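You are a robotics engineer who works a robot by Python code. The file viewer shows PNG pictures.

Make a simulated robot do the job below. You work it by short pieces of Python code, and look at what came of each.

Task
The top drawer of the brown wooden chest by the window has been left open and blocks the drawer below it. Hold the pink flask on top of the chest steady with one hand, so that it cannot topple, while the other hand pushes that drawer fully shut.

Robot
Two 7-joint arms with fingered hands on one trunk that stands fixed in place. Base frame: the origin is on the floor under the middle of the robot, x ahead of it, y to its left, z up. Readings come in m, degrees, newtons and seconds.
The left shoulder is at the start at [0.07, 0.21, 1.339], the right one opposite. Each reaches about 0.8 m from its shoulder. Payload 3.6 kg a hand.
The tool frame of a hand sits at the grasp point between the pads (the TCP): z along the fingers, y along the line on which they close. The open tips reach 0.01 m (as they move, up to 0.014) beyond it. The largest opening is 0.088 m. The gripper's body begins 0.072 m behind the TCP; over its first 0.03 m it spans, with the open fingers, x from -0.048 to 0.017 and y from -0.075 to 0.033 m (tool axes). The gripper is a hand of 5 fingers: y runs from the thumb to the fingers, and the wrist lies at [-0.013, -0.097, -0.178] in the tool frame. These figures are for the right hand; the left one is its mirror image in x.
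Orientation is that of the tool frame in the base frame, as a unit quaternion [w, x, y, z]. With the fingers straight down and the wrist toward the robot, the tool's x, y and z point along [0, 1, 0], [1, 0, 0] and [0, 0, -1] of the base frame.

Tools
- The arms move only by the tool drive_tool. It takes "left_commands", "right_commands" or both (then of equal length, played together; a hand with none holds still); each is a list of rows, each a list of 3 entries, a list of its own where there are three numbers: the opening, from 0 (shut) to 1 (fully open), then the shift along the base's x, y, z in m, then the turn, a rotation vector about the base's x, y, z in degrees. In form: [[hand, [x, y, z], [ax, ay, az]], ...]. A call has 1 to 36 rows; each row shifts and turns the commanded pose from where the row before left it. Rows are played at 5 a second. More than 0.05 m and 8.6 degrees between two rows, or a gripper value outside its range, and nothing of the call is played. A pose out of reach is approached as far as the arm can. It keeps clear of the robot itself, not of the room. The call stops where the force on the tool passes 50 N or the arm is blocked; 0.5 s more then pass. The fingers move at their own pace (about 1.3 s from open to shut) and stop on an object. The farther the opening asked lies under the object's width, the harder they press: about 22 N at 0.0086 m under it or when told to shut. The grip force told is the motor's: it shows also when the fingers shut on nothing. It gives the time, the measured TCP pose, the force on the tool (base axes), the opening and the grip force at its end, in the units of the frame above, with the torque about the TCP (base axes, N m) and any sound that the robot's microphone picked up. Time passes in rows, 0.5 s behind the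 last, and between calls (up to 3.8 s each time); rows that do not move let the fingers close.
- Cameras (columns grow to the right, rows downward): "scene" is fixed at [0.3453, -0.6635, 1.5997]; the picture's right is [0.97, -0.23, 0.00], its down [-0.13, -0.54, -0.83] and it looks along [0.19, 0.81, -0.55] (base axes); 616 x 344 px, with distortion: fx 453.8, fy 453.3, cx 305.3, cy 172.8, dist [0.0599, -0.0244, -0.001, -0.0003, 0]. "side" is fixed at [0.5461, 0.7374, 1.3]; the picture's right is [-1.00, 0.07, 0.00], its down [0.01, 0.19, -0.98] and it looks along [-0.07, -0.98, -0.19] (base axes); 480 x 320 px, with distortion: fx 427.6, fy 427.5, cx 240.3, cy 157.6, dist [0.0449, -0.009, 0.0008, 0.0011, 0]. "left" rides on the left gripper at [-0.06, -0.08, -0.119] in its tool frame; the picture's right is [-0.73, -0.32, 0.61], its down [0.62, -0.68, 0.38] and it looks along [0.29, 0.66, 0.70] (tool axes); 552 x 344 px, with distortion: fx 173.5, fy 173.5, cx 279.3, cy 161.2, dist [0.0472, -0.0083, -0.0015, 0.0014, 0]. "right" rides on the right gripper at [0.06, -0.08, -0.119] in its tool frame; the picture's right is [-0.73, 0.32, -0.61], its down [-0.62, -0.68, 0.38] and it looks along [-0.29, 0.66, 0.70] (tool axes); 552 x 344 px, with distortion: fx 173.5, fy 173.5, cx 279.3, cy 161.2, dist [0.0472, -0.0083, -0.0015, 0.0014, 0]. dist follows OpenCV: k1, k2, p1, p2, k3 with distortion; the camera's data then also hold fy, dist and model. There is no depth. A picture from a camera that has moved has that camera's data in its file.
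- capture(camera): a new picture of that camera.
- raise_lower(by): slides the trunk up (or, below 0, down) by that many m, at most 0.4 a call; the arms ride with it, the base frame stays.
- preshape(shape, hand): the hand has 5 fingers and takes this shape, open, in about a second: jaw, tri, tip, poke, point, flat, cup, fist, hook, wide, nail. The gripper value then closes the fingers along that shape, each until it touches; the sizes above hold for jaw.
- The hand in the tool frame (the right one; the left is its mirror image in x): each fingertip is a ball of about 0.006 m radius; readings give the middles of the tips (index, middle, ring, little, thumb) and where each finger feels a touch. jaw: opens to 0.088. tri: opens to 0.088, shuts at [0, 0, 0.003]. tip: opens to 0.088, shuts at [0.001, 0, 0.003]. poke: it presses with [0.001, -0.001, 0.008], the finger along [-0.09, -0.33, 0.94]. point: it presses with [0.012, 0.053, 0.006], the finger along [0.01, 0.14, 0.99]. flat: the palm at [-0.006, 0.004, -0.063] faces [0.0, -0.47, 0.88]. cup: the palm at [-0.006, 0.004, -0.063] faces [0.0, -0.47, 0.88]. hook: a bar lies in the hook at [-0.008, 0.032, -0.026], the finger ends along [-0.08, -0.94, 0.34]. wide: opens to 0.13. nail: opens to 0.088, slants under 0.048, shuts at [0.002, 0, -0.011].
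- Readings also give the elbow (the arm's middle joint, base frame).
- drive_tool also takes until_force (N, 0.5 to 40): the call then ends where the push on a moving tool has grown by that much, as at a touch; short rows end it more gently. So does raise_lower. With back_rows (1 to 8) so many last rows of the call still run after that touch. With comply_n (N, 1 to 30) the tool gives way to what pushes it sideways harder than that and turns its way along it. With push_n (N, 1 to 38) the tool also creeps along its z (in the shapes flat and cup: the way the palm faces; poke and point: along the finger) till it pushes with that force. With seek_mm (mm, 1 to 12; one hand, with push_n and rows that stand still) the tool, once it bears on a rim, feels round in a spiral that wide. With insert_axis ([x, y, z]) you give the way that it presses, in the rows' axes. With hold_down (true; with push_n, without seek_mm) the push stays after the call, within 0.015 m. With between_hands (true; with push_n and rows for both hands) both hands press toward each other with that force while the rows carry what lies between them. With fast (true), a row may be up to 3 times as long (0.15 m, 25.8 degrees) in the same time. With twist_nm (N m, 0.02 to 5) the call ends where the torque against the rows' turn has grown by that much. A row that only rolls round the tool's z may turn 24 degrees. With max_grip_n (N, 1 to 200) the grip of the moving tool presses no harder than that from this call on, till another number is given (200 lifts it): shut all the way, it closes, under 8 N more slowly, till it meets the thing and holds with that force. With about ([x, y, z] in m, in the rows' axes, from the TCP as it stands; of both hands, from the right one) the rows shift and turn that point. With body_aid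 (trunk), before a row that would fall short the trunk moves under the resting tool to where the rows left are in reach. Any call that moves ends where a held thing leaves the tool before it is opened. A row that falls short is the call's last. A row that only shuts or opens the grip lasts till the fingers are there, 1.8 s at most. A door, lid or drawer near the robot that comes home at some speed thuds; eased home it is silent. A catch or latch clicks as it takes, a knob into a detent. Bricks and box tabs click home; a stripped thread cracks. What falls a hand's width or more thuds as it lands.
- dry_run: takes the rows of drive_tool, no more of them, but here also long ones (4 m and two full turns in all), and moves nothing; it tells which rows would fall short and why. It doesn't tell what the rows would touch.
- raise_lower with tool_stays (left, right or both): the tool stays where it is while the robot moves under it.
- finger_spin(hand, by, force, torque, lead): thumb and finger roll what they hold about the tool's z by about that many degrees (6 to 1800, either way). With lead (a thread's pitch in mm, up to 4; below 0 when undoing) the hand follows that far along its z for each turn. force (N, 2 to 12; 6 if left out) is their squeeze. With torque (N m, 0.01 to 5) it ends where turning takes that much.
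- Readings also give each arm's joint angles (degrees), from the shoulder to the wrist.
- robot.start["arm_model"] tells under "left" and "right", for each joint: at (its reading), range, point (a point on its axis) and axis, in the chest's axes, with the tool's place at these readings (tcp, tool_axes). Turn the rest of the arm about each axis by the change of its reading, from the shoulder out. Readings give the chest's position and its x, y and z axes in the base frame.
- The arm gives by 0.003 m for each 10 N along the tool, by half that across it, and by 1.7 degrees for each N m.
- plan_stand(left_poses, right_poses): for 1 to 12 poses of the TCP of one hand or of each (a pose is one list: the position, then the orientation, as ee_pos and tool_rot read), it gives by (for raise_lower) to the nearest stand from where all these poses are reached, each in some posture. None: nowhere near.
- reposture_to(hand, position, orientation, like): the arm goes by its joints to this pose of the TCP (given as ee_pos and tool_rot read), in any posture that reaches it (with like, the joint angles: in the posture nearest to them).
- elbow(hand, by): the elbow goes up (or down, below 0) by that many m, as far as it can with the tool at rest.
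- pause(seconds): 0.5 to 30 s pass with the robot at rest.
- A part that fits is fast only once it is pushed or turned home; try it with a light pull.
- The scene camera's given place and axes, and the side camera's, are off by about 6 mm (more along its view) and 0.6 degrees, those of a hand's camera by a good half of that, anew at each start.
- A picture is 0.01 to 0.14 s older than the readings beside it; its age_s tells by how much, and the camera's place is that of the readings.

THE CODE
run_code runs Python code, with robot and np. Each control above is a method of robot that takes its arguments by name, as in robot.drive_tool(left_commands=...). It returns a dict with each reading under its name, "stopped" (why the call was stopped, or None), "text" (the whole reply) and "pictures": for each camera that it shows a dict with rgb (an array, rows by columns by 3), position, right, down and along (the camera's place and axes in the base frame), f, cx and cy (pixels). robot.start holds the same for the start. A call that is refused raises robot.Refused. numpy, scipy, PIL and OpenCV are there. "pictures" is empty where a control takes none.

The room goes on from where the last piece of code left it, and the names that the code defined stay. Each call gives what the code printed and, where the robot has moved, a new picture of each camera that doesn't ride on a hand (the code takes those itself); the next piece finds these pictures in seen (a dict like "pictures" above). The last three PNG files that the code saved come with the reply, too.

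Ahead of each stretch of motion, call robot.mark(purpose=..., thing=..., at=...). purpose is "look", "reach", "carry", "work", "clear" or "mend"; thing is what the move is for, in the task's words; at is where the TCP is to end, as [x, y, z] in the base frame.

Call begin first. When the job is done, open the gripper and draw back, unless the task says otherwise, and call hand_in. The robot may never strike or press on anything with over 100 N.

Request:
begin()

```text
The code runs in /workdir/runs/start0.
time: 0.0
left_ee_pos: [0.4607, 0.1458, 1.3252]
left_tool_rot: [0.0, 0.706, 0.708, 0.0]
left_ft_force: [-0.1, 0.1, -0.4]
left_torque: [-0.01, 0.0, -0.01]
left_gripper_width: 0.0876
left_gripper_force: 0.0
left_shape: jaw
left_fingertips: [[-0.0059, 0.0488, 0.0015], [0.0082, 0.0497, 0.0028], [0.0227, 0.0499, 0.0], [0.0359, 0.048, -0.016], [0.0004, -0.0499, 0.0013]]
left_joint angles: [-20.4, 143.2, 42.2, 122.6, 100.0, -54.9, 71.7]
left_elbow: [0.1794, 0.3793, 1.5734]
right_ee_pos: [0.4246, -0.2204, 1.2629]
right_tool_rot: [-0.001, 0.707, 0.707, -0.001]
right_ft_force: [0.4, 0.9, 0.6]
right_torque: [0.01, -0.03, 0.0]
right_gripper_width: 0.0876
right_gripper_force: 0.1
right_shape: jaw
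right_fingertips: [[0.0046, 0.0489, 0.0017], [-0.0092, 0.05, 0.0027], [-0.0225, 0.0499, 0.0006], [-0.036, 0.0482, -0.0162], [0.0001, -0.0493, 0.0013]]
right_joint angles: [-9.4, 133.9, 20.0, 136.7, -93.5, 45.6, -106.4]
right_elbow: [0.1347, -0.4273, 1.5511]
trunk travel left (down, up): [-0.875, 0.065]
chest position: [0.0025, -0.0002, 1.3389]
chest axes: [[1.0, 0.0004, -0.0019], [-0.0004, 1.0, 0.0003], [0.0019, -0.0003, 1.0]]
at 0 s; pictures: scene, side
```

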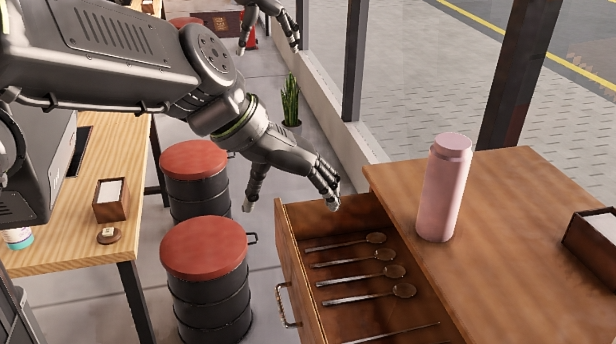

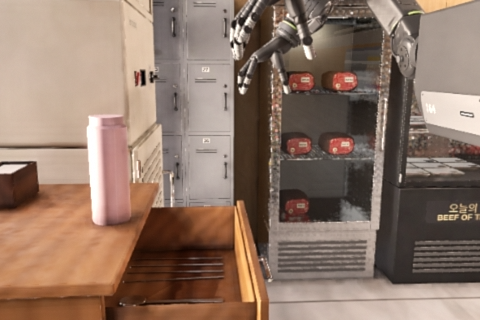

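```python
from PIL import Image
import cv2, json
P={}
for c in ['scene','side','left','right']:
    r=robot.capture(camera=c)
    P[c]=r['pictures'][c]
    print(c,{k:v for k,v in P[c].items() if k!='rgb'})
def save(p,name,s=2,box=None):
    im=Image.fromarray(np.asarray(p['rgb']).astype(np.uint8))
    if box: im=im.crop(box)
    im.resize((im.width*s,im.height*s),Image.LANCZOS).save(name)
save(P['left'],'l.png');save(P['right'],'r.png');save(P['scene'],'sc.png',3)
print(robot.start['arm_model'])
print(robot.start.keys())
```

```text
scene {'position': array([ 0.3453, -0.6635,  1.5997]), 'right': array([ 0.9728, -0.2316,  0.    ]), 'down': array([-0.1279, -0.5372, -0.8337]), 'along': array([ 0.1931,  0.811 , -0.5522]), 'f': 453.8, 'cx': 305.3, 'cy': 172.8, 'fy': 453.3, 'dist': array([ 0.0599, -0.0244, -0.001 , -0.0003,  0.    ]), 'model': 'radial', 'age_s': 0.037}
side {'position': array([0.5461, 0.7374, 1.3   ]), 'right': array([-0.9973,  0.0738,  0.    ]), 'down': array([ 0.0142,  0.1913, -0.9814]), 'along': array([-0.0725, -0.9787, -0.1918]), 'f': 427.6, 'cx': 240.3, 'cy': 157.6, 'fy': 427.5, 'dist': array([ 0.0449, -0.009 ,  0.0008,  0.0011,  0.    ]), 'model': 'radial', 'age_s': 0.042}
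left {'position': array([0.3811, 0.0862, 1.4446]), 'right': array([-0.3221, -0.7273, -0.6061]), 'down': array([-0.683 ,  0.6218, -0.3831]), 'along': array([ 0.6555,  0.2905, -0.697 ]), 'f': 173.5, 'cx': 279.3, 'cy': 161.2, 'fy': 173.5, 'dist': array([ 0.0472, -0.0083, -0.0015,  0.0014,  0.    ]), 'model': 'radial', 'age_s': 0.016}
right {'position': array([ 0.3448, -0.1629,  1.3815]), 'right': array([ 0.3225, -0.7266,  0.6067]), 'down': array([-0.6807, -0.6235, -0.3847]), 'along': array([ 0.6577, -0.289 , -0.6957]), 'f': 173.5, 'cx': 279.3, 'cy': 161.2, 'fy': 173.5, 'dist': array([ 0.0472, -0.0083, -0.0015,  0.0014,  0.    ]), 'model': 'radial', 'age_s': 0.04}
{'left': {'at': [-20.42, 143.18, 42.22, 122.59, 100.01, -54.88, 71.73], 'range': [[-66.0, 170.0], [-23.0, 147.0], [-147.0, 147.0], [2.0, 144.0], [-164.0, 164.0], [-81.0, 81.0], [-172.0, 172.0]], 'point': [[0.0674, 0.1427, 0.0002], [0.0674, 0.2107, 0.0002], [0.093, 0.2658, 0.0693], [0.177, 0.3789, 0.234], [0.2484, 0.3129, 0.2261], [0.358, 0.1592, 0.1662], [0.3913, 0.1592, 0.1224]], 'axis': [[0.0, -1.0, 0.0003], [0.9378, -0.0001, -0.3472], [-0.2779, -0.5996, -0.7505], [0.4761, 0.5926, -0.6497], [-0.5533, 0.7761, 0.3025], [-0.7558, -0.3152, -0.5739], [-0.6046, -0.0003, 0.7965]], 'slides': [False, False, False, False, False, False, False], 'tcp': [0.4555, 0.1466, -0.0113], 'tool_axes': [[-0.0016, 1.0, -0.0008], [1.0, 0.0016, 0.0035], [0.0035, -0.0008, -1.0]]}, 'right': {'at': [-9.39, 133.94, 19.96, 136.66, -93.52, 45.65, -106.35], 'range': [[-66.0, 170.0], [-23.0, 147.0], [-147.0, 147.0], [2.0, 144.0], [-164.0, 164.0], [-81.0, 81.0], [-172.0, 172.0]], 'point': [[0.0674, -0.142, 0.0003], [0.0674, -0.2099, 0.0003], [0.0777, -0.2762, 0.0634], [0.1299, -0.4239, 0.2131], [0.2069, -0.3693, 0.1881], [0.3223, -0.2334, 0.1018],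 [0.3555, -0.2334, 0.058]], 'axis': [[0.0, -1.0, 0.0003], [-0.9869, 0.0, 0.1613], [0.1119, -0.7199, 0.685], [-0.2278, 0.6524, 0.7229], [0.5825, 0.6862, -0.4357], [-0.7648, 0.2811, -0.5797], [0.604, 0.0, -0.797]], 'slides': [False, False, False, False, False, False, False], 'tcp': [0.4196, -0.2208, -0.0757], 'tool_axes': [[-0.0004, 1.0, -0.0003], [1.0, 0.0004, 0.0028], [0.0028, -0.0003, -1.0]]}}
dict_keys(['stopped', 'text', 'time', 'left_ee_pos', 'left_tool_rot', 'left_ft_force', 'left_torque', 'left_gripper_width', 'left_gripper_force', 'left_shape', 'left_fingertips', 'left_joint angles', 'left_elbow', 'right_ee_pos', 'right_tool_rot', 'right_ft_force', 'right_torque', 'right_gripper_width', 'right_gripper_force', 'right_shape', 'right_fingertips', 'right_joint angles', 'right_elbow', 'trunk travel left (down, up)', 'chest position', 'chest axes', 'pictures', 'arm_model'])
at 0 s; pictures: l.png, r.png, sc.png
```

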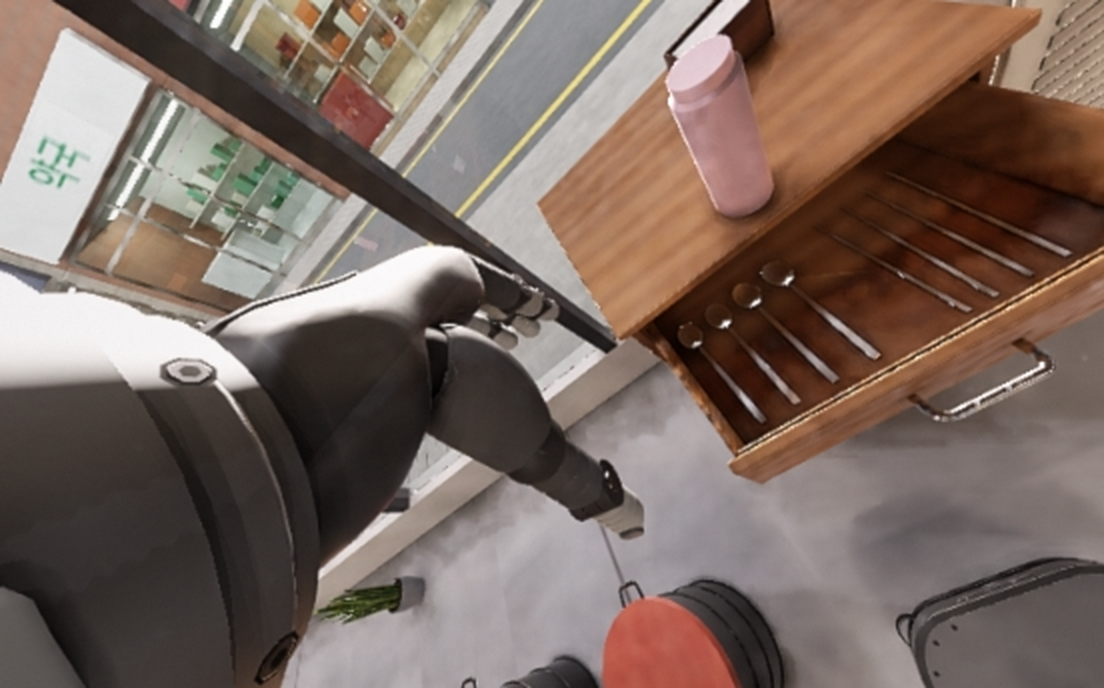

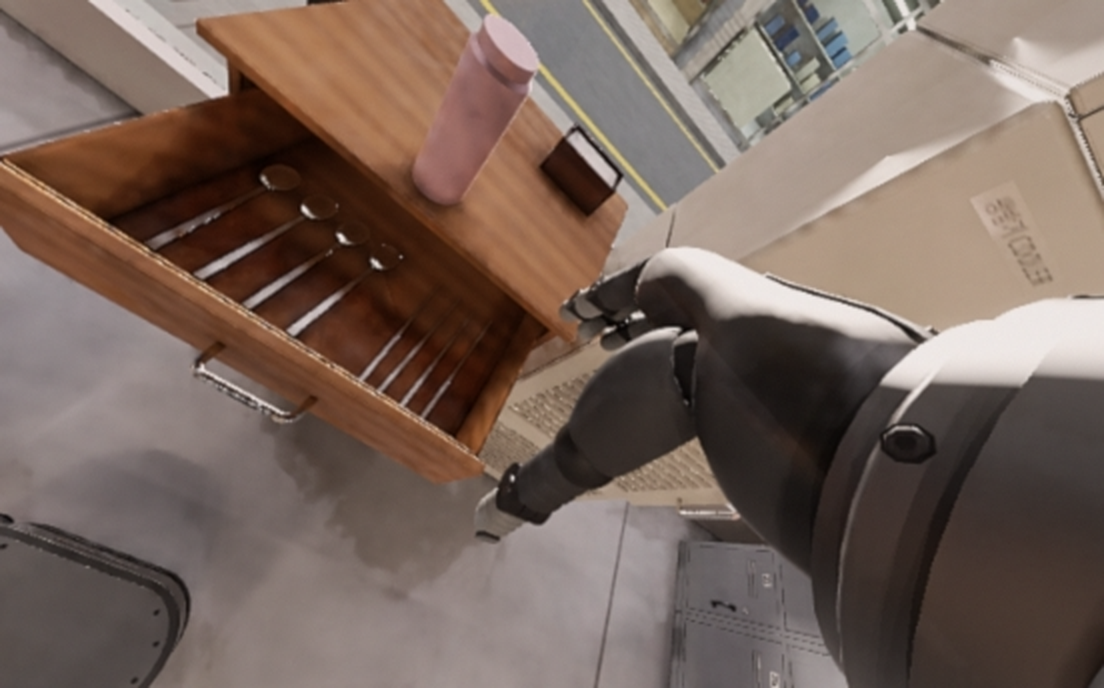

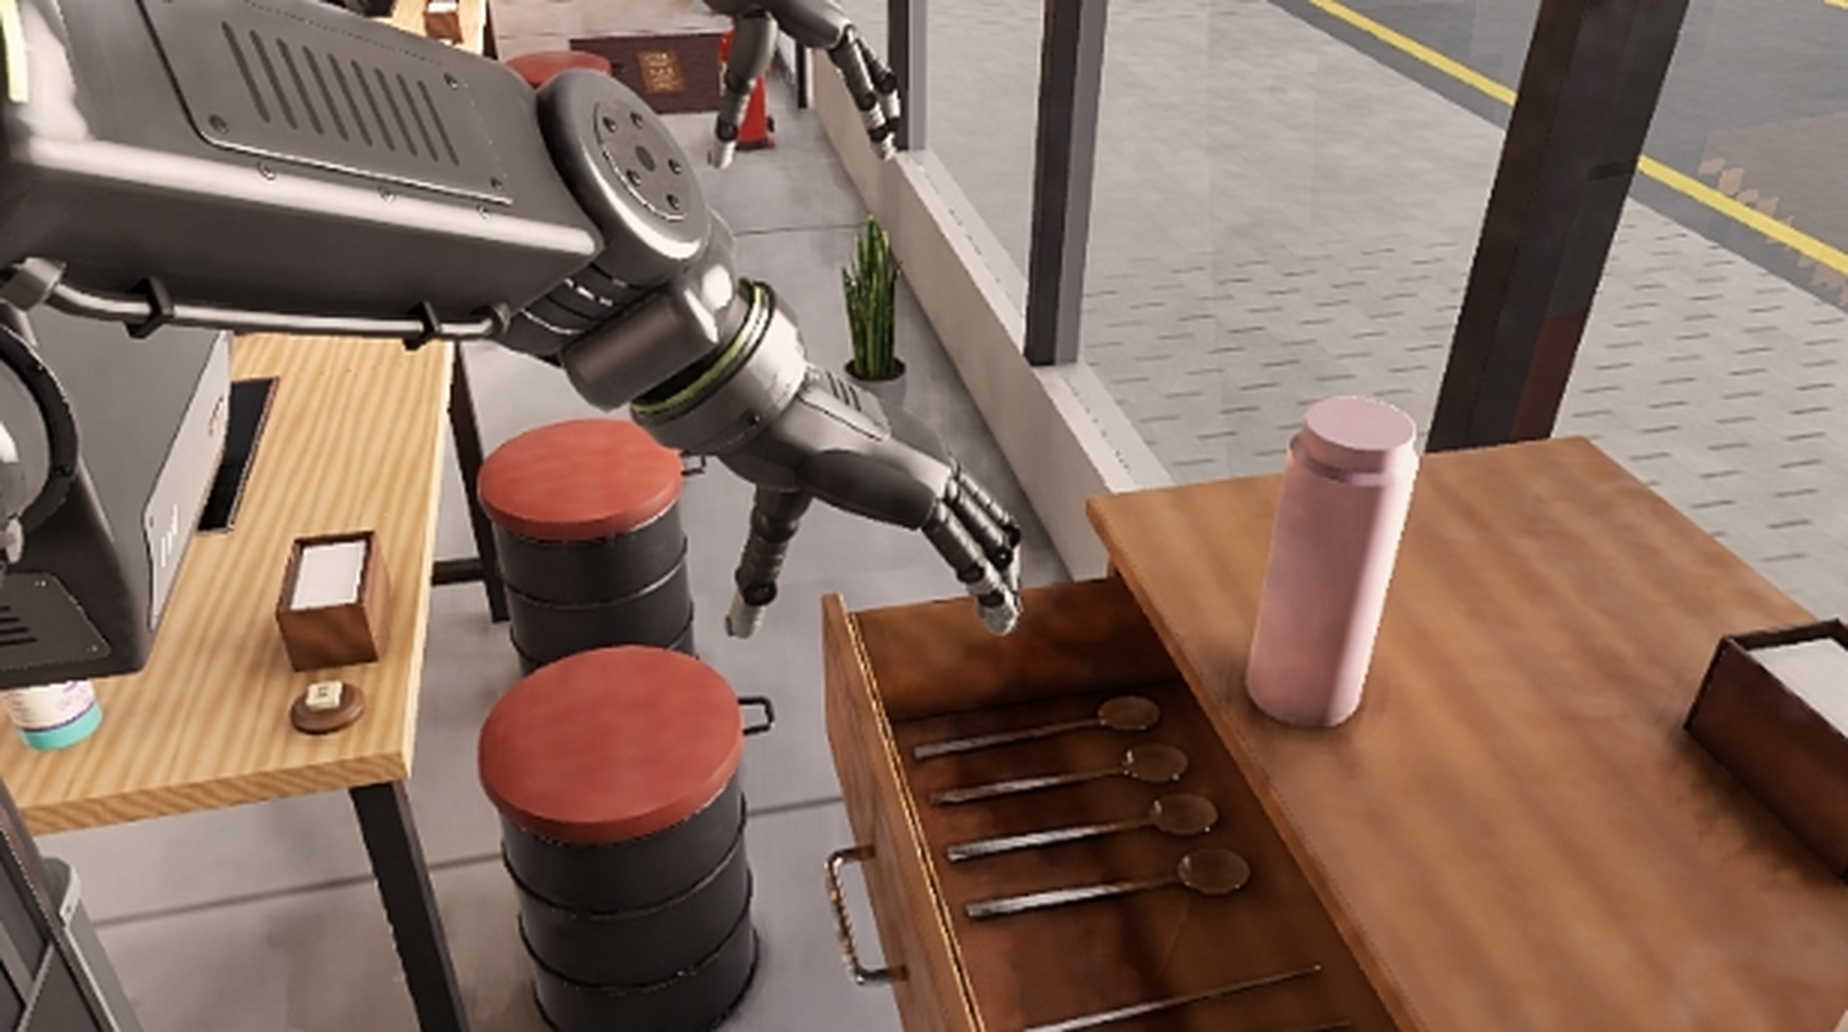

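```python
save(P['side'],'si.png',4)
save(P['left'],'l.png',5,(250,0,552,260))
save(P['right'],'r.png',5,(0,0,330,260))
```

```text
at 0 s; pictures: si.png, l.png, r.png
```

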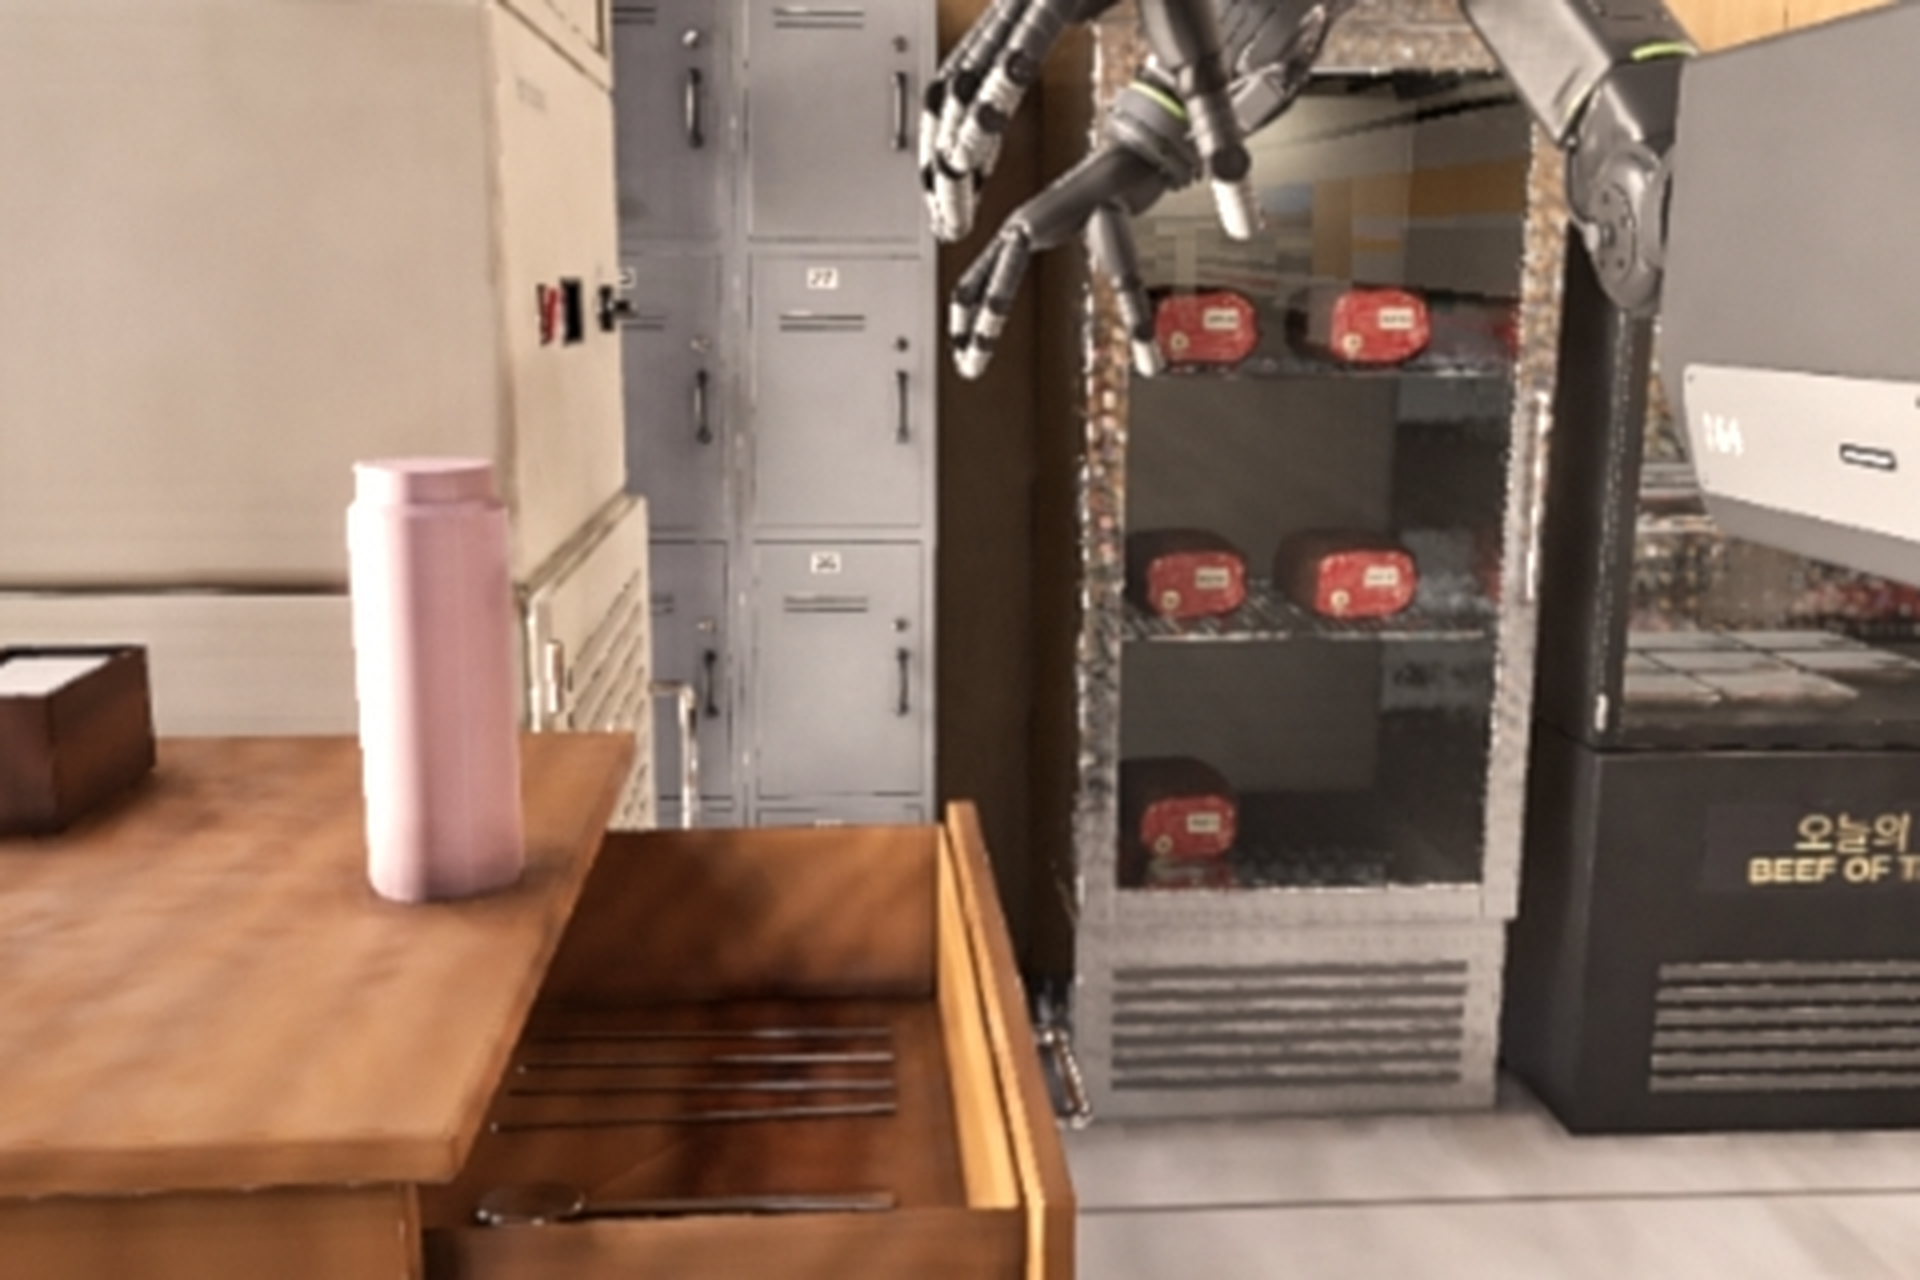

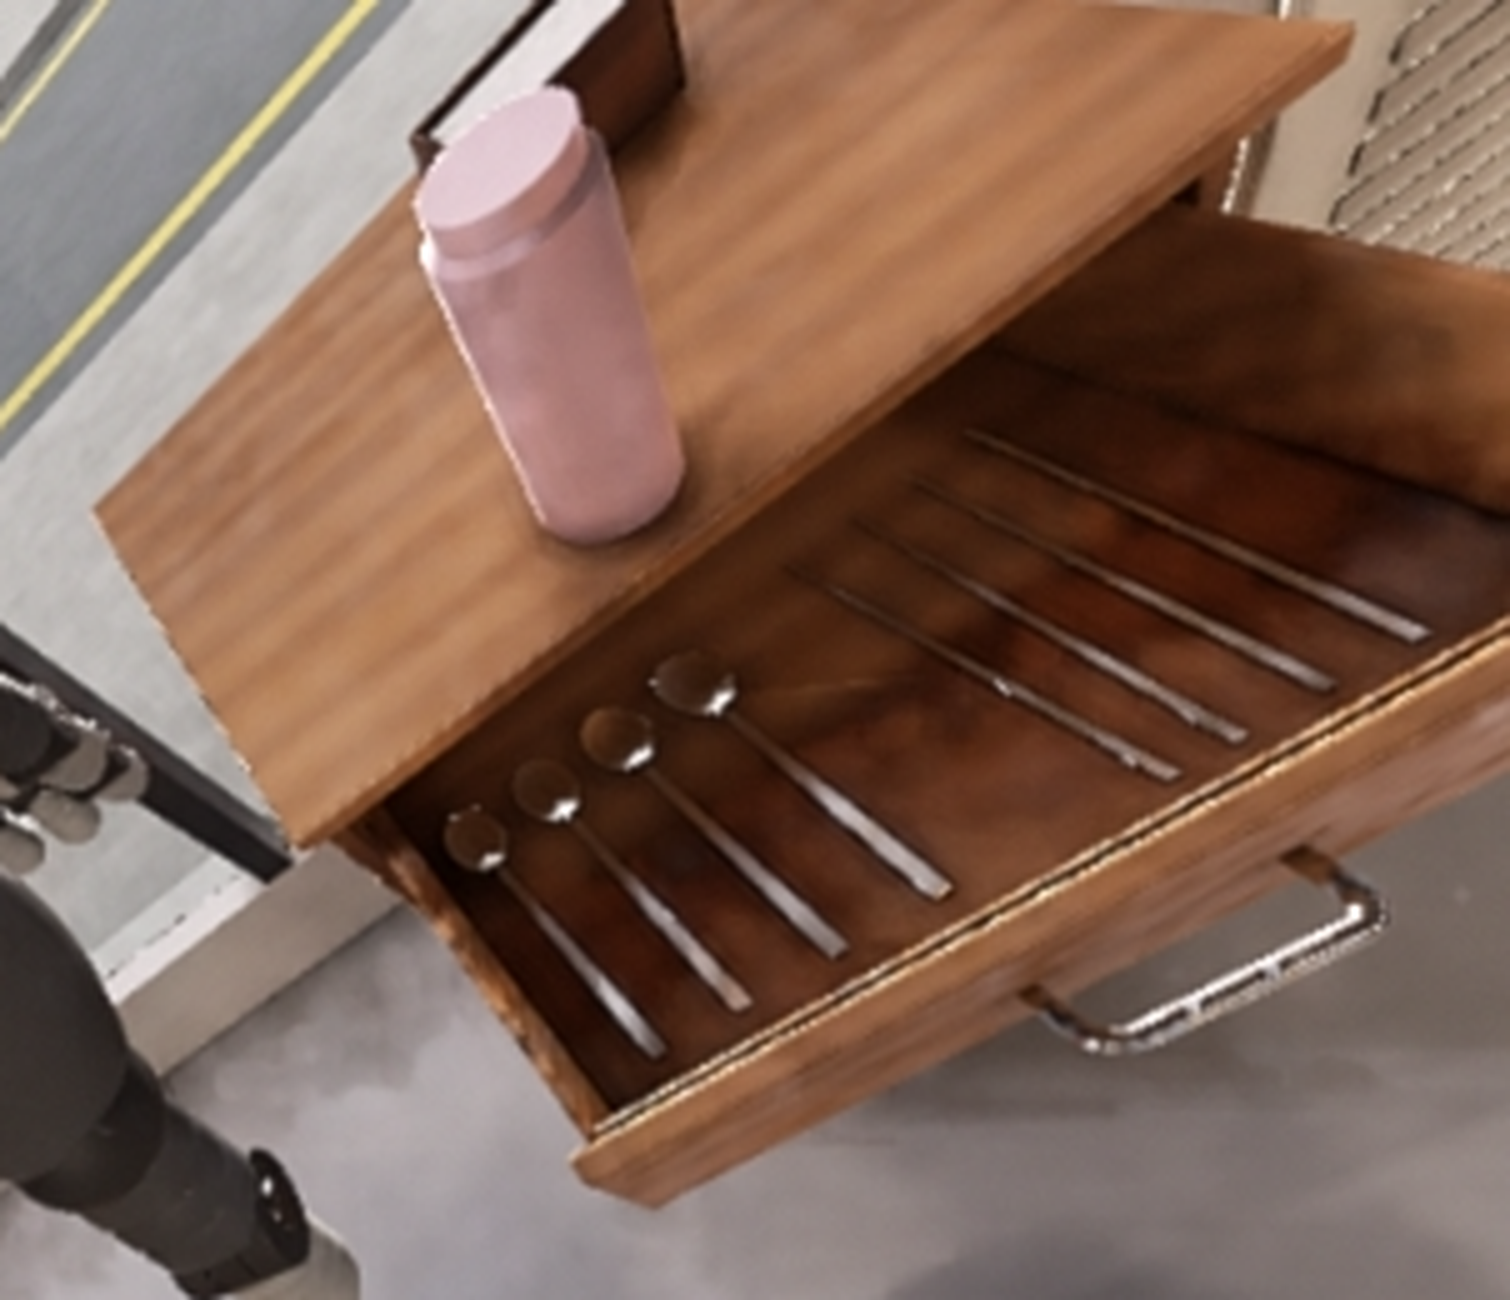

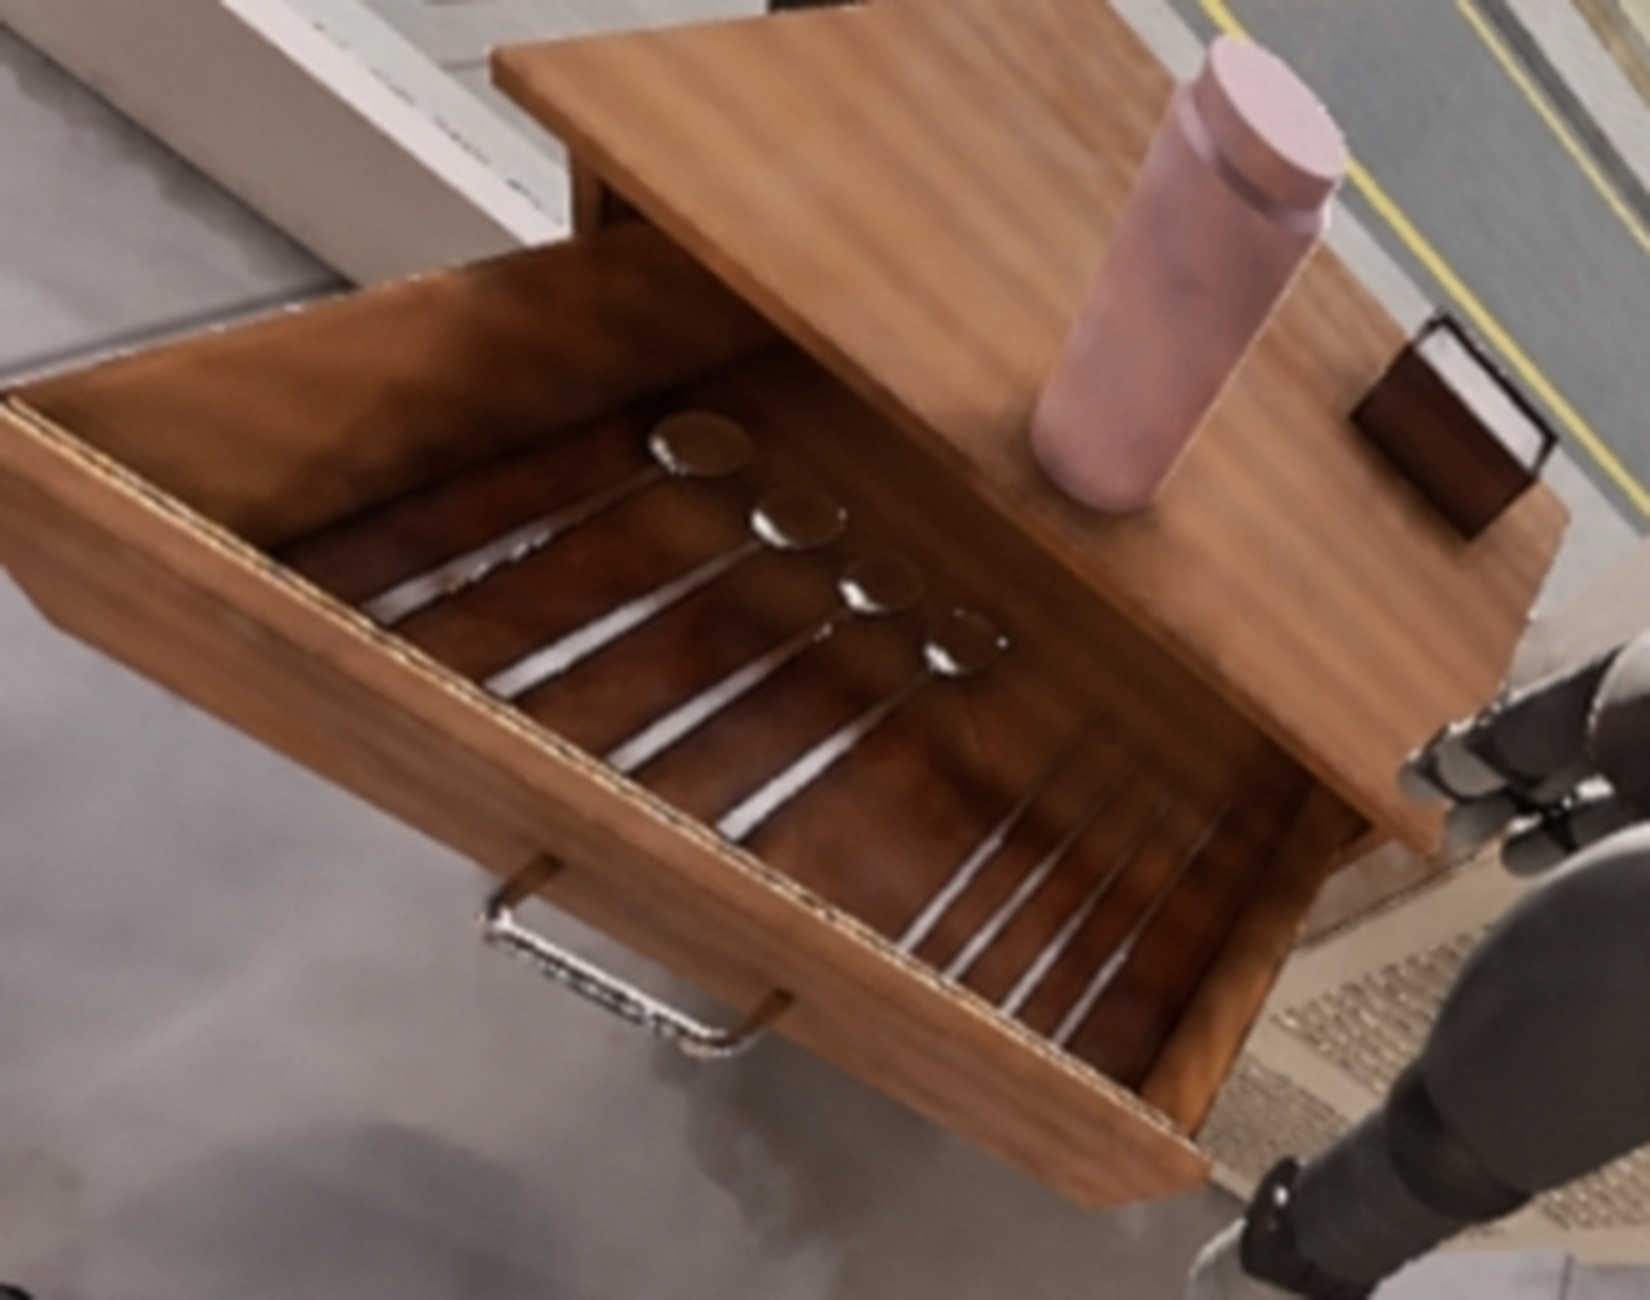

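```python
def K(p): return np.array([[p['f'],0,p['cx']],[0,p.get('fy',p['f']),p['cy']],[0,0,1.]])
def ray(p,uv):
    n=cv2.undistortPoints(np.array([[uv]],float),K(p),np.array(p['dist'],float))[0,0]
    d=n[0]*np.array(p['right'])+n[1]*np.array(p['down'])+np.array(p['along'])
    return np.array(p['position']),d/np.linalg.norm(d)
def proj(p,X):
    X=np.atleast_2d(X)-np.array(p['position'])
    c=np.stack([X@p['right'],X@p['down'],X@p['along']],1)
    return cv2.projectPoints(c,np.zeros(3),np.zeros(3),K(p),np.array(p['dist'],float))[0][:,0]
def tri(obs,PP=None):
    PP=PP or P
    A=np.zeros((3,3));b=np.zeros(3);R=[]
    for c,uv in obs.items():
        o,d=ray(PP[c],uv);M=np.eye(3)-np.outer(d,d);A+=M;b+=M@o;R.append((o,M))
    X=np.linalg.solve(A,b)
    return X.round(4),[round(float(np.linalg.norm(M@(X-o))),4) for o,M in R]
def onz(p,uv,z):
    o,d=ray(p,uv);return o+d*(z-o[2])/d[2]
S=lambda x,y:((x+.5)/3-.5,(y+.5)/3-.5)
I=lambda x,y:((x+.5)/4-.5,(y+.5)/4-.5)
L=lambda x,y:(250+(x+.5)/5-.5,(y+.5)/5-.5)
Rr=lambda x,y:((x+.5)/5-.5,(y+.5)/5-.5)
print('lid',tri({'scene':S(1360,423),'side':I(424,465),'left':L(499,158),'right':Rr(1277,108)}))
print('top FL',tri({'scene':S(1087,499),'side':I(455,1138),'left':L(293,843),'right':Rr(494,50)}))
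print('top FR',tri({'side':I(634,733),'left':L(1352,24),'right':Rr(1445,840)}))
print('top BL',tri({'scene':S(1584,437),'left':L(95,512)}))
print('drawer FL top outer',tri({'scene':S(823,597),'left':L(574,1163)}))
print('drawer FR top outer',tri({'side':I(972,802),'right':Rr(1210,1170)}))
print('handle L root',tri({'scene':S(868,853),'left':L(1030,995),'right':Rr(550,865)}))
print('handle R root',tri({'scene':S(900,973),'left':L(1295,857),'right':Rr(785,997)}))
print('handle L corner',tri({'scene':S(832,862),'left':L(1100,1042),'right':Rr(490,918),'side':I(1082,1118)}))
print('handle R corner',tri({'scene':S(860,977),'left':L(1375,912),'right':Rr(712,1045)}))
print('drawer FL bottom',tri({'scene':S(828,735),'left':L(655,1207),'right':Rr(55,622)}))
print('napkin',tri({'scene':S(1686,728),'right':Rr(1352,413)}))
```

```text
lid (array([ 0.7363, -0.0663,  1.2207]), [0.0065, 0.0039, 0.003, 0.0056])
top FL (array([0.6807, 0.1866, 1.0196]), [0.0048, 0.0028, 0.0013, 0.0025])
top FR (array([ 0.6792, -0.343 ,  1.0258]), [0.0015, 0.0043, 0.0054])
top BL (array([1.1275, 0.1889, 1.0113]), [0.0025, 0.0025])
drawer FL top outer (array([0.471 , 0.1642, 0.9768]), [0.0023, 0.0023])
drawer FR top outer (array([ 0.4651, -0.3198,  0.9826]), [0.0035, 0.0035])
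handle L root (array([ 0.4606, -0.0289,  0.9011]), [0.0021, 0.0005, 0.0018])
handle R root (array([ 0.4608, -0.1291,  0.9017]), [0.0014, 0.0008, 0.0014])
handle L corner (array([ 0.4334, -0.0326,  0.9054]), [0.0038, 0.0022, 0.002, 0.003])
handle R corner (array([ 0.4337, -0.1247,  0.9017]), [0.0039, 0.0015, 0.0037])
drawer FL bottom (array([0.4643, 0.1645, 0.834 ]), [0.0035, 0.0007, 0.0028])
napkin (array([ 0.9631, -0.1439,  1.0165]), [0.0026, 0.0026])
at 0 s; pictures: none, as the robot has not moved
```

```python
from scipy.spatial.transform import Rotation as Rot, Slerp
from scipy.optimize import least_squares
# silhouette points of flask body
sil={'side':[I(349,520),I(369,865),I(509,520),I(524,860)],
     'scene':[S(1286,470),S(1248,680),S(1417,475),S(1364,695)],
     'left':[L(432,280),L(530,505),L(612,170),L(684,455)],
     'right':[Rr(1168,110),Rr(1040,410),Rr(1320,235),Rr(1165,485)]}
def res(q,sil,PP):
    out=[]
    for c,pts in sil.items():
        for uv in pts:
            o,d=ray(PP[c],uv);n=np.array([-d[1],d[0]]);n/=np.linalg.norm(n)
            out.append(abs(n@(q[:2]-o[:2]))-q[2])
    return out
s=least_squares(res,[.736,-.066,.036],args=(sil,P));print(s.x,np.round(s.fun,4))
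def quat(R):
    q=Rot.from_matrix(R).as_quat();return [q[3],q[0],q[1],q[2]]
def mat(q): return Rot.from_quat([q[1],q[2],q[3],q[0]]).as_matrix()
def Rside(head,pitch=0):
    h=np.radians(head)
    z=np.array([np.cos(h),np.sin(h),0]);x=np.array([0,0,1.]);y=np.cross(z,x)
    return np.stack([x,y,z],1)
R0=np.array([[0,1,0],[1,0,0],[0,0,-1.]])
def Rpush(up,yaw,roll=0):
    return (Rot.from_euler('z',yaw,degrees=True)*Rot.from_euler('x',roll,degrees=True)*Rot.from_euler('y',-up,degrees=True)).as_matrix()@R0
for head in (35,45,55):
  for up,yaw in ((40,-15),(50,-20)):
    Rg=Rside(head);Rp=Rpush(up,yaw)
    g=np.array([.736,-.066,1.12])
    r=robot.plan_stand(left_poses=[[.42,.04,.91]+quat(Rp),[.71,.04,.91]+quat(Rp)],right_poses=[list(g-0.12*Rg[:,2])+quat(Rg),list(g)+quat(Rg)])
    print(head,up,yaw,r['text'])
```

```text
[ 0.73789451 -0.06624913  0.03507787] [-0.0047 -0.0031  0.0045  0.0036 -0.0055 -0.0048  0.0055  0.0053 -0.0002
  0.0026  0.0001 -0.0006  0.0032  0.0019 -0.0047 -0.0032]
35 40 -15 by: -0.2
35 50 -20 by: -0.2
45 40 -15 by: -0.2
45 50 -20 by: -0.2
55 40 -15 by: -0.2
55 50 -20 by: -0.2
at 0 s; pictures: scene, side
```

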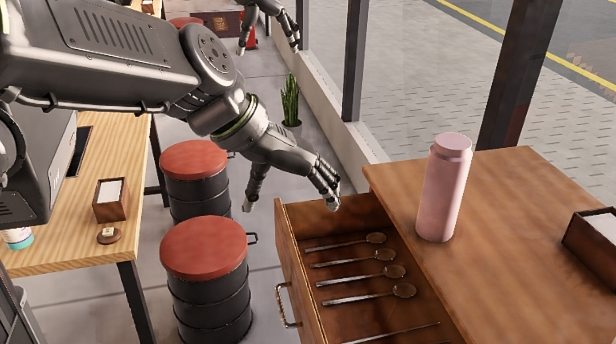

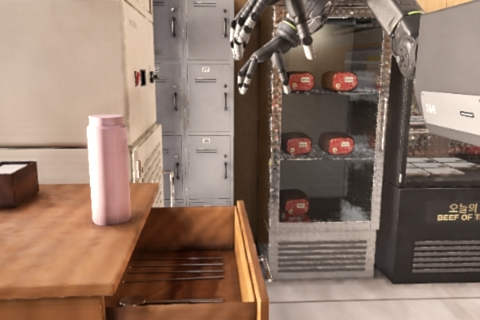

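```python
AM=robot.start['arm_model']
def fk(h,q):
    m=AM[h];T=np.eye(4);pts=[]
    for i in range(7):
        a=np.array(m['axis'][i]);p=np.array(m['point'][i])
        pts.append((T@np.r_[p,1])[:3])
        R=Rot.from_rotvec(a/np.linalg.norm(a)*np.radians(q[i]-m['at'][i])).as_matrix()
        Ti=np.eye(4);Ti[:3,:3]=R;Ti[:3,3]=p-R@p;T=T@Ti
    return (T@np.r_[m['tcp'],1])[:3],T[:3,:3]@np.array(m['tool_axes']).T,np.array(pts)
def ik(h,p,R,q0,cz,w=0.002):
    lo,hi=np.array(AM[h]['range']).T
    def f(q):
        pp,RR,_=fk(h,q)
        return np.r_[(pp+[.0025,0,cz]-p)*100,Rot.from_matrix(RR@R.T).as_rotvec()*20,w*(q-q0)]
    s=least_squares(f,np.clip(q0,lo+1,hi-1),bounds=(lo,hi))
    return s.x,np.linalg.norm(s.fun[:6])
def rows(pts,Rs,ops):
    return [[float(ops[i]),[float(v) for v in pts[i]-pts[i-1]],[float(v) for v in np.degrees(Rot.from_matrix(Rs[i]@Rs[i-1].T).as_rotvec())]] for i in range(1,len(pts))]
def ease(n): 
    t=np.linspace(0,1,n+1);return 0.5*t+0.5*(3*t**2-2*t**3)
def bez(c,t):
    c=[np.array(v,float) for v in c]
    while len(c)>1: c=[(1-t)*a+t*b for a,b in zip(c[:-1],c[1:])]
    return c[0]
def path(ctrl,Ra,Rb,n):
    t=ease(n);sl=Slerp([0,1],Rot.from_matrix([Ra,Rb]))
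    return [bez(ctrl,u) for u in t],list(sl(np.clip(t,0,1)).as_matrix())
st=robot.start
for dz in (0.15,0.2):
  for head in (35,50):
    Rg=Rside(head);g=np.array([.737,-.066,1.12+dz])
    p0=np.array(st['right_ee_pos'])
    pre=g-0.11*Rg[:,2]
    pts,Rs=path([p0,pre],R0,Rg,20);pts+= [g];Rs+=[Rg]
    r=robot.dry_run(right_commands=rows(pts,Rs,[1]*len(pts)))
    print('R',dz,head,r['text'])
  for up,yaw in ((40,-15),(55,-20),(55,-35)):
    Rp=Rpush(up,yaw);p0=np.array(st['left_ee_pos'])
    e=np.array([.43,.04,.91+dz])
    pts,Rs=path([p0,[.38,.1,p0[2]-.1],[.37,.05,e[2]],e],R0,Rp,20)
    for x in (.5,.57,.64,.71): pts.append(np.array([x,.04,e[2]]));Rs.append(Rp)
    r=robot.dry_run(left_commands=rows(pts,Rs,[0]*len(pts)))
    print('L',dz,up,yaw,r['text'])
```

```text
R 0.15 35 right hand would fall short: row 13, 14, 15, 16, 17, 18, 19, 20, 21 (row 13: joint 1, 5 at its end (1 is at the shoulder); short by 0.007 m and 3.0 degrees; another posture of the arm reaches the last pose; with body_aid the robot looks for a place from which the rows are in reach)
right fingertips at the last pose, as now bent (base frame): [[0.766, -0.106, 1.274], [0.767, -0.106, 1.26], [0.765, -0.108, 1.246], [0.75, -0.115, 1.233], [0.708, -0.025, 1.269]]
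R 0.15 50 right hand would fall short: row 14, 15, 16, 17, 18, 19, 20, 21 (row 14: joint 1, 5 at its end (1 is at the shoulder); short by 0.012 m and 5.0 degrees; another posture of the arm reaches the last pose; with body_aid the robot looks for a place from which the rows are in reach)
right fingertips at the last pose, as now bent (base frame): [[0.774, -0.097, 1.274], [0.776, -0.097, 1.26], [0.774, -0.099, 1.246], [0.762, -0.11, 1.233], [0.698, -0.034, 1.269]]
L 0.15 40 -15 left hand would fall short: row 6, 7, 8, 9, 10, 11, 12, 13, 14, 15, 16, 17, 18, 19, 20, 21, 22, 23, 24 (row 6: joint 4 at its end (1 is at the shoulder); short by 0.006 m and 1.0 degrees; another posture of the arm reaches the last pose; with body_aid the robot looks for a place from which the rows are in reach)
left fingertips at the last pose, as now bent (base frame): [[0.745, 0.026, 1.091], [0.75, 0.039, 1.091], [0.752, 0.053, 1.093], [0.744, 0.069, 1.104], [0.672, 0.05, 1.028]]
L 0.15 55 -20 left hand would fall short: row 6, 7, 8, 9, 10, 11, 12, 13, 14, 15, 16, 17, 18, 19, 20, 21, 22, 23, 24 (row 6: joint 4 at its end (1 is at the shoulder); short by 0.02 m and 3.0 degrees; another posture of the arm reaches the last pose; with body_aid the robot looks for a place from which the rows are in reach)
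left fingertips at the last pose, as now bent (base frame): [[0.735, 0.026, 1.1], [0.741, 0.039, 1.1], [0.744, 0.053, 1.102], [0.735, 0.07, 1.11], [0.683, 0.05, 1.02]]
L 0.15 55 -35 left hand would fall short: row 6, 7, 8, 9, 10, 11, 12, 13, 14, 15, 16, 17, 18, 19, 20, 21, 22, 23, 24 (row 6: joint 4 at its end (1 is at the shoulder); short by 0.02 m and 3.0 degrees; another posture of the arm reaches the last pose; with body_aid the robot looks for a place from which the rows are in reach)
left fingertips at the last pose, as now bent (base frame): [[0.73, 0.02, 1.1], [0.739, 0.03, 1.1], [0.745, 0.043, 1.102], [0.741, 0.062, 1.11], [0.686, 0.057, 1.02]]
R 0.2 35 right hand would fall short: row 14, 15, 16, 17, 18, 19, 20, 21 (row 14: joint 1, 5 at its end (1 is at the shoulder); short by 0.004 m and 2.0 degrees; another posture of the arm reaches the last pose; with body_aid the robot looks for a place from which the rows are in reach)
right fingertips at the last pose, as now bent (base frame): [[0.766, -0.106, 1.324], [0.767, -0.106, 1.31], [0.765, -0.108, 1.296], [0.75, -0.115, 1.283], [0.708, -0.025, 1.319]]
R 0.2 50 right hand would fall short: row 15, 16, 17, 18, 19, 20, 21 (row 15: joint 1, 5 at its end (1 is at the shoulder); short by 0.007 m and 3.0 degrees; another posture of the arm reaches the last pose; with body_aid the robot looks for a place from which the rows are in reach)
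right fingertips at the last pose, as now bent (base frame): [[0.774, -0.097, 1.324], [0.776, -0.097, 1.31], [0.774, -0.099, 1.296], [0.762, -0.11, 1.283], [0.698, -0.034, 1.319]]
L 0.2 40 -15 left hand would fall short: row 6, 7, 8, 9, 10, 11, 12, 13, 14, 15, 16, 17, 18, 19, 20, 21, 22, 23, 24 (row 6: joint 4 at its end (1 is at the shoulder); short by 0.003 m and 0.0 degrees; another posture of the arm reaches the last pose; with body_aid the robot looks for a place from which the rows are in reach)
left fingertips at the last pose, as now bent (base frame): [[0.745, 0.026, 1.142], [0.75, 0.039, 1.141], [0.752, 0.053, 1.144], [0.744, 0.069, 1.155], [0.672, 0.05, 1.079]]
L 0.2 55 -20 left hand would fall short: row 6, 7, 8, 9, 10, 11, 12, 13, 14, 15, 16, 17, 18, 19, 20, 21, 22, 23, 24 (row 6: joint 4 at its end (1 is at the shoulder); short by 0.016 m and 3.0 degrees; another posture of the arm reaches the last pose; with body_aid the robot looks for a place from which the rows are in reach)
left fingertips at the last pose, as now bent (base frame): [[0.735, 0.026, 1.151], [0.741, 0.039, 1.151], [0.744, 0.053, 1.153], [0.735, 0.07, 1.16], [0.683, 0.05, 1.07]]
L 0.2 55 -35 left hand would fall short: row 6, 7, 8, 9, 10, 11, 12, 13, 14, 15, 16, 17, 18, 19, 20, 21, 22, 23, 24 (row 6: joint 4 at its end (1 is at the shoulder); short by 0.017 m and 3.0 degrees; another posture of the arm reaches the last pose; with body_aid the robot looks for a place from which the rows are in reach)
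left fingertips at the last pose, as now bent (base frame): [[0.73, 0.02, 1.151], [0.739, 0.03, 1.151], [0.745, 0.043, 1.153], [0.741, 0.062, 1.16], [0.686, 0.057, 1.07]]
at 0 s; pictures: scene, side
```

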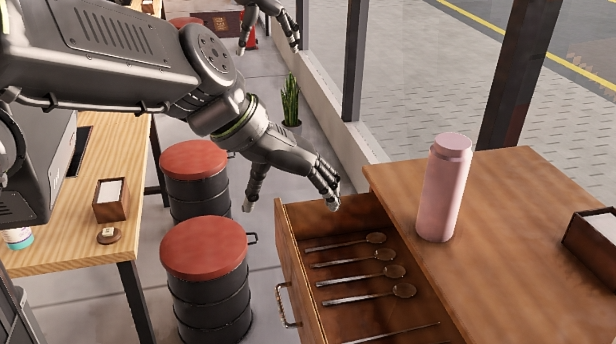

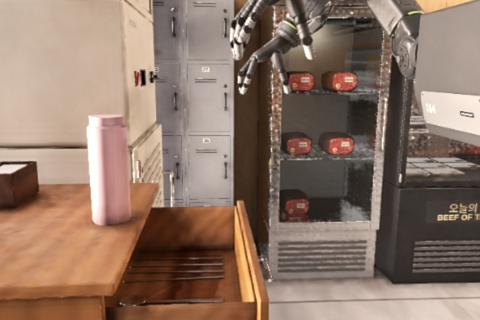

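```python
rng=np.random.default_rng(0)
def sols(h,p,R,cz,n=40):
    lo,hi=np.array(AM[h]['range']).T;out=[]
    for k in range(n):
        q0=rng.uniform(lo,hi) if k else np.array(AM[h]['at'])
        q,e=ik(h,p,R,q0,cz,w=0.0005)
        if e<0.05:
            out.append((np.min(np.minimum(q-lo,hi-q)),q,fk(h,q)[2][3]+[0,0,cz]))
    out.sort(key=lambda o:o[2][2])
    return out
np.set_printoptions(precision=3,suppress=True,linewidth=160)
cz=1.339-0.18
g=np.array([.737,-.066,1.12]);Rg=Rside(45)
print('right pre')
for m,q,el in sols('right',g-0.11*Rg[:,2],Rg,cz): print(round(m),q.round(0),el)
print('left pre')
for m,q,el in sols('left',np.array([.43,.04,.91]),Rpush(45,-30),cz): print(round(m),q.round(0),el)
```

```text
right pre
0 [ 33. -23.  17. 108.  12. -53.  54.] [ 0.248 -0.098  0.936]
35 [ 37.  28. -26. 108.   1. -46. 126.] [ 0.256 -0.341  0.954]
11 [ 57.  46. -58. 108.  -6. -47. 161.] [ 0.27  -0.414  1.048]
8 [ 60.  47. -61. 108.  -6. -47. 164.] [ 0.271 -0.417  1.057]
0 [ 67.  49. -71. 108.  -8. -48. 172.] [ 0.275 -0.425  1.084]
0 [ 67.  49. -71. 108.  -8. -48. 172.] [ 0.275 -0.425  1.084]
0 [  86.   51.  -94.  108.  -10.  -50. -172.] [ 0.283 -0.43   1.141]
left pre
9 [-16.   6. -17. 135.  20. -37. -17.] [0.008 0.234 0.858]
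7 [ -17.    2.  -15.  135. -157.   39.  157.] [0.003 0.216 0.858]
0 [ -15.   10.  -19.  135. -164.   36.  170.] [0.015 0.253 0.858]
9 [-14.  12. -21. 135.  13. -35.  -6.] [0.02  0.265 0.86 ]
9 [-12.  17. -24. 135.   7. -34.   5.] [0.032 0.292 0.864]
9 [-11.  20. -25. 135.   4. -34.   9.] [0.038 0.302 0.866]
9 [ -9.  24. -28. 135.  -1. -34.  17.] [0.049 0.32  0.872]
9 [ -5.  29. -33. 135.  -8. -35.  28.] [0.066 0.344 0.882]
0 [ -22.  -23.   -4.  135. -143.   53.  125.] [-0.009  0.089  0.887]
0 [-22. -23.  -4. 135.  37. -53. -55.] [-0.009  0.089  0.887]
9 [ -3.  31. -35. 135. -11. -35.  34.] [0.075 0.355 0.887]
9 [ 10.  43. -51. 135. -26. -40.  59.] [0.127 0.402 0.925]
9 [ 15.  45. -56. 135. -29. -42.  65.] [0.142 0.412 0.938]
9 [  20.   47.  -62.  135.  149.   45. -110.] [0.157 0.419 0.951]
9 [ 26.  49. -69. 135. -33. -47.  76.] [0.174 0.426 0.966]
9 [ 34.  51. -78. 135. -35. -50.  83.] [0.194 0.431 0.985]
9 [ 37.  51. -80. 135. -36. -51.  84.] [0.199 0.432 0.99 ]
9 [ 40.  52. -84. 135. -37. -53.  87.] [0.208 0.433 0.999]
9 [ 41.  52. -85. 135. 143.  53. -93.] [0.209 0.433 1.   ]
9 [  56.   51. -100.  135.  -38.  -59.   96.] [0.241 0.432 1.034]
9 [  71.   48. -118.  135.  -39.  -66.  106.] [0.277 0.42  1.075]
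9 [  80.   44. -128.  135.  -39.  -71.  113.] [0.299 0.405 1.102]
5 [  89.   38. -137.  135.  -38.  -76.  120.] [0.322 0.383 1.133]
at 0 s; pictures: none, as the robot has not moved
```

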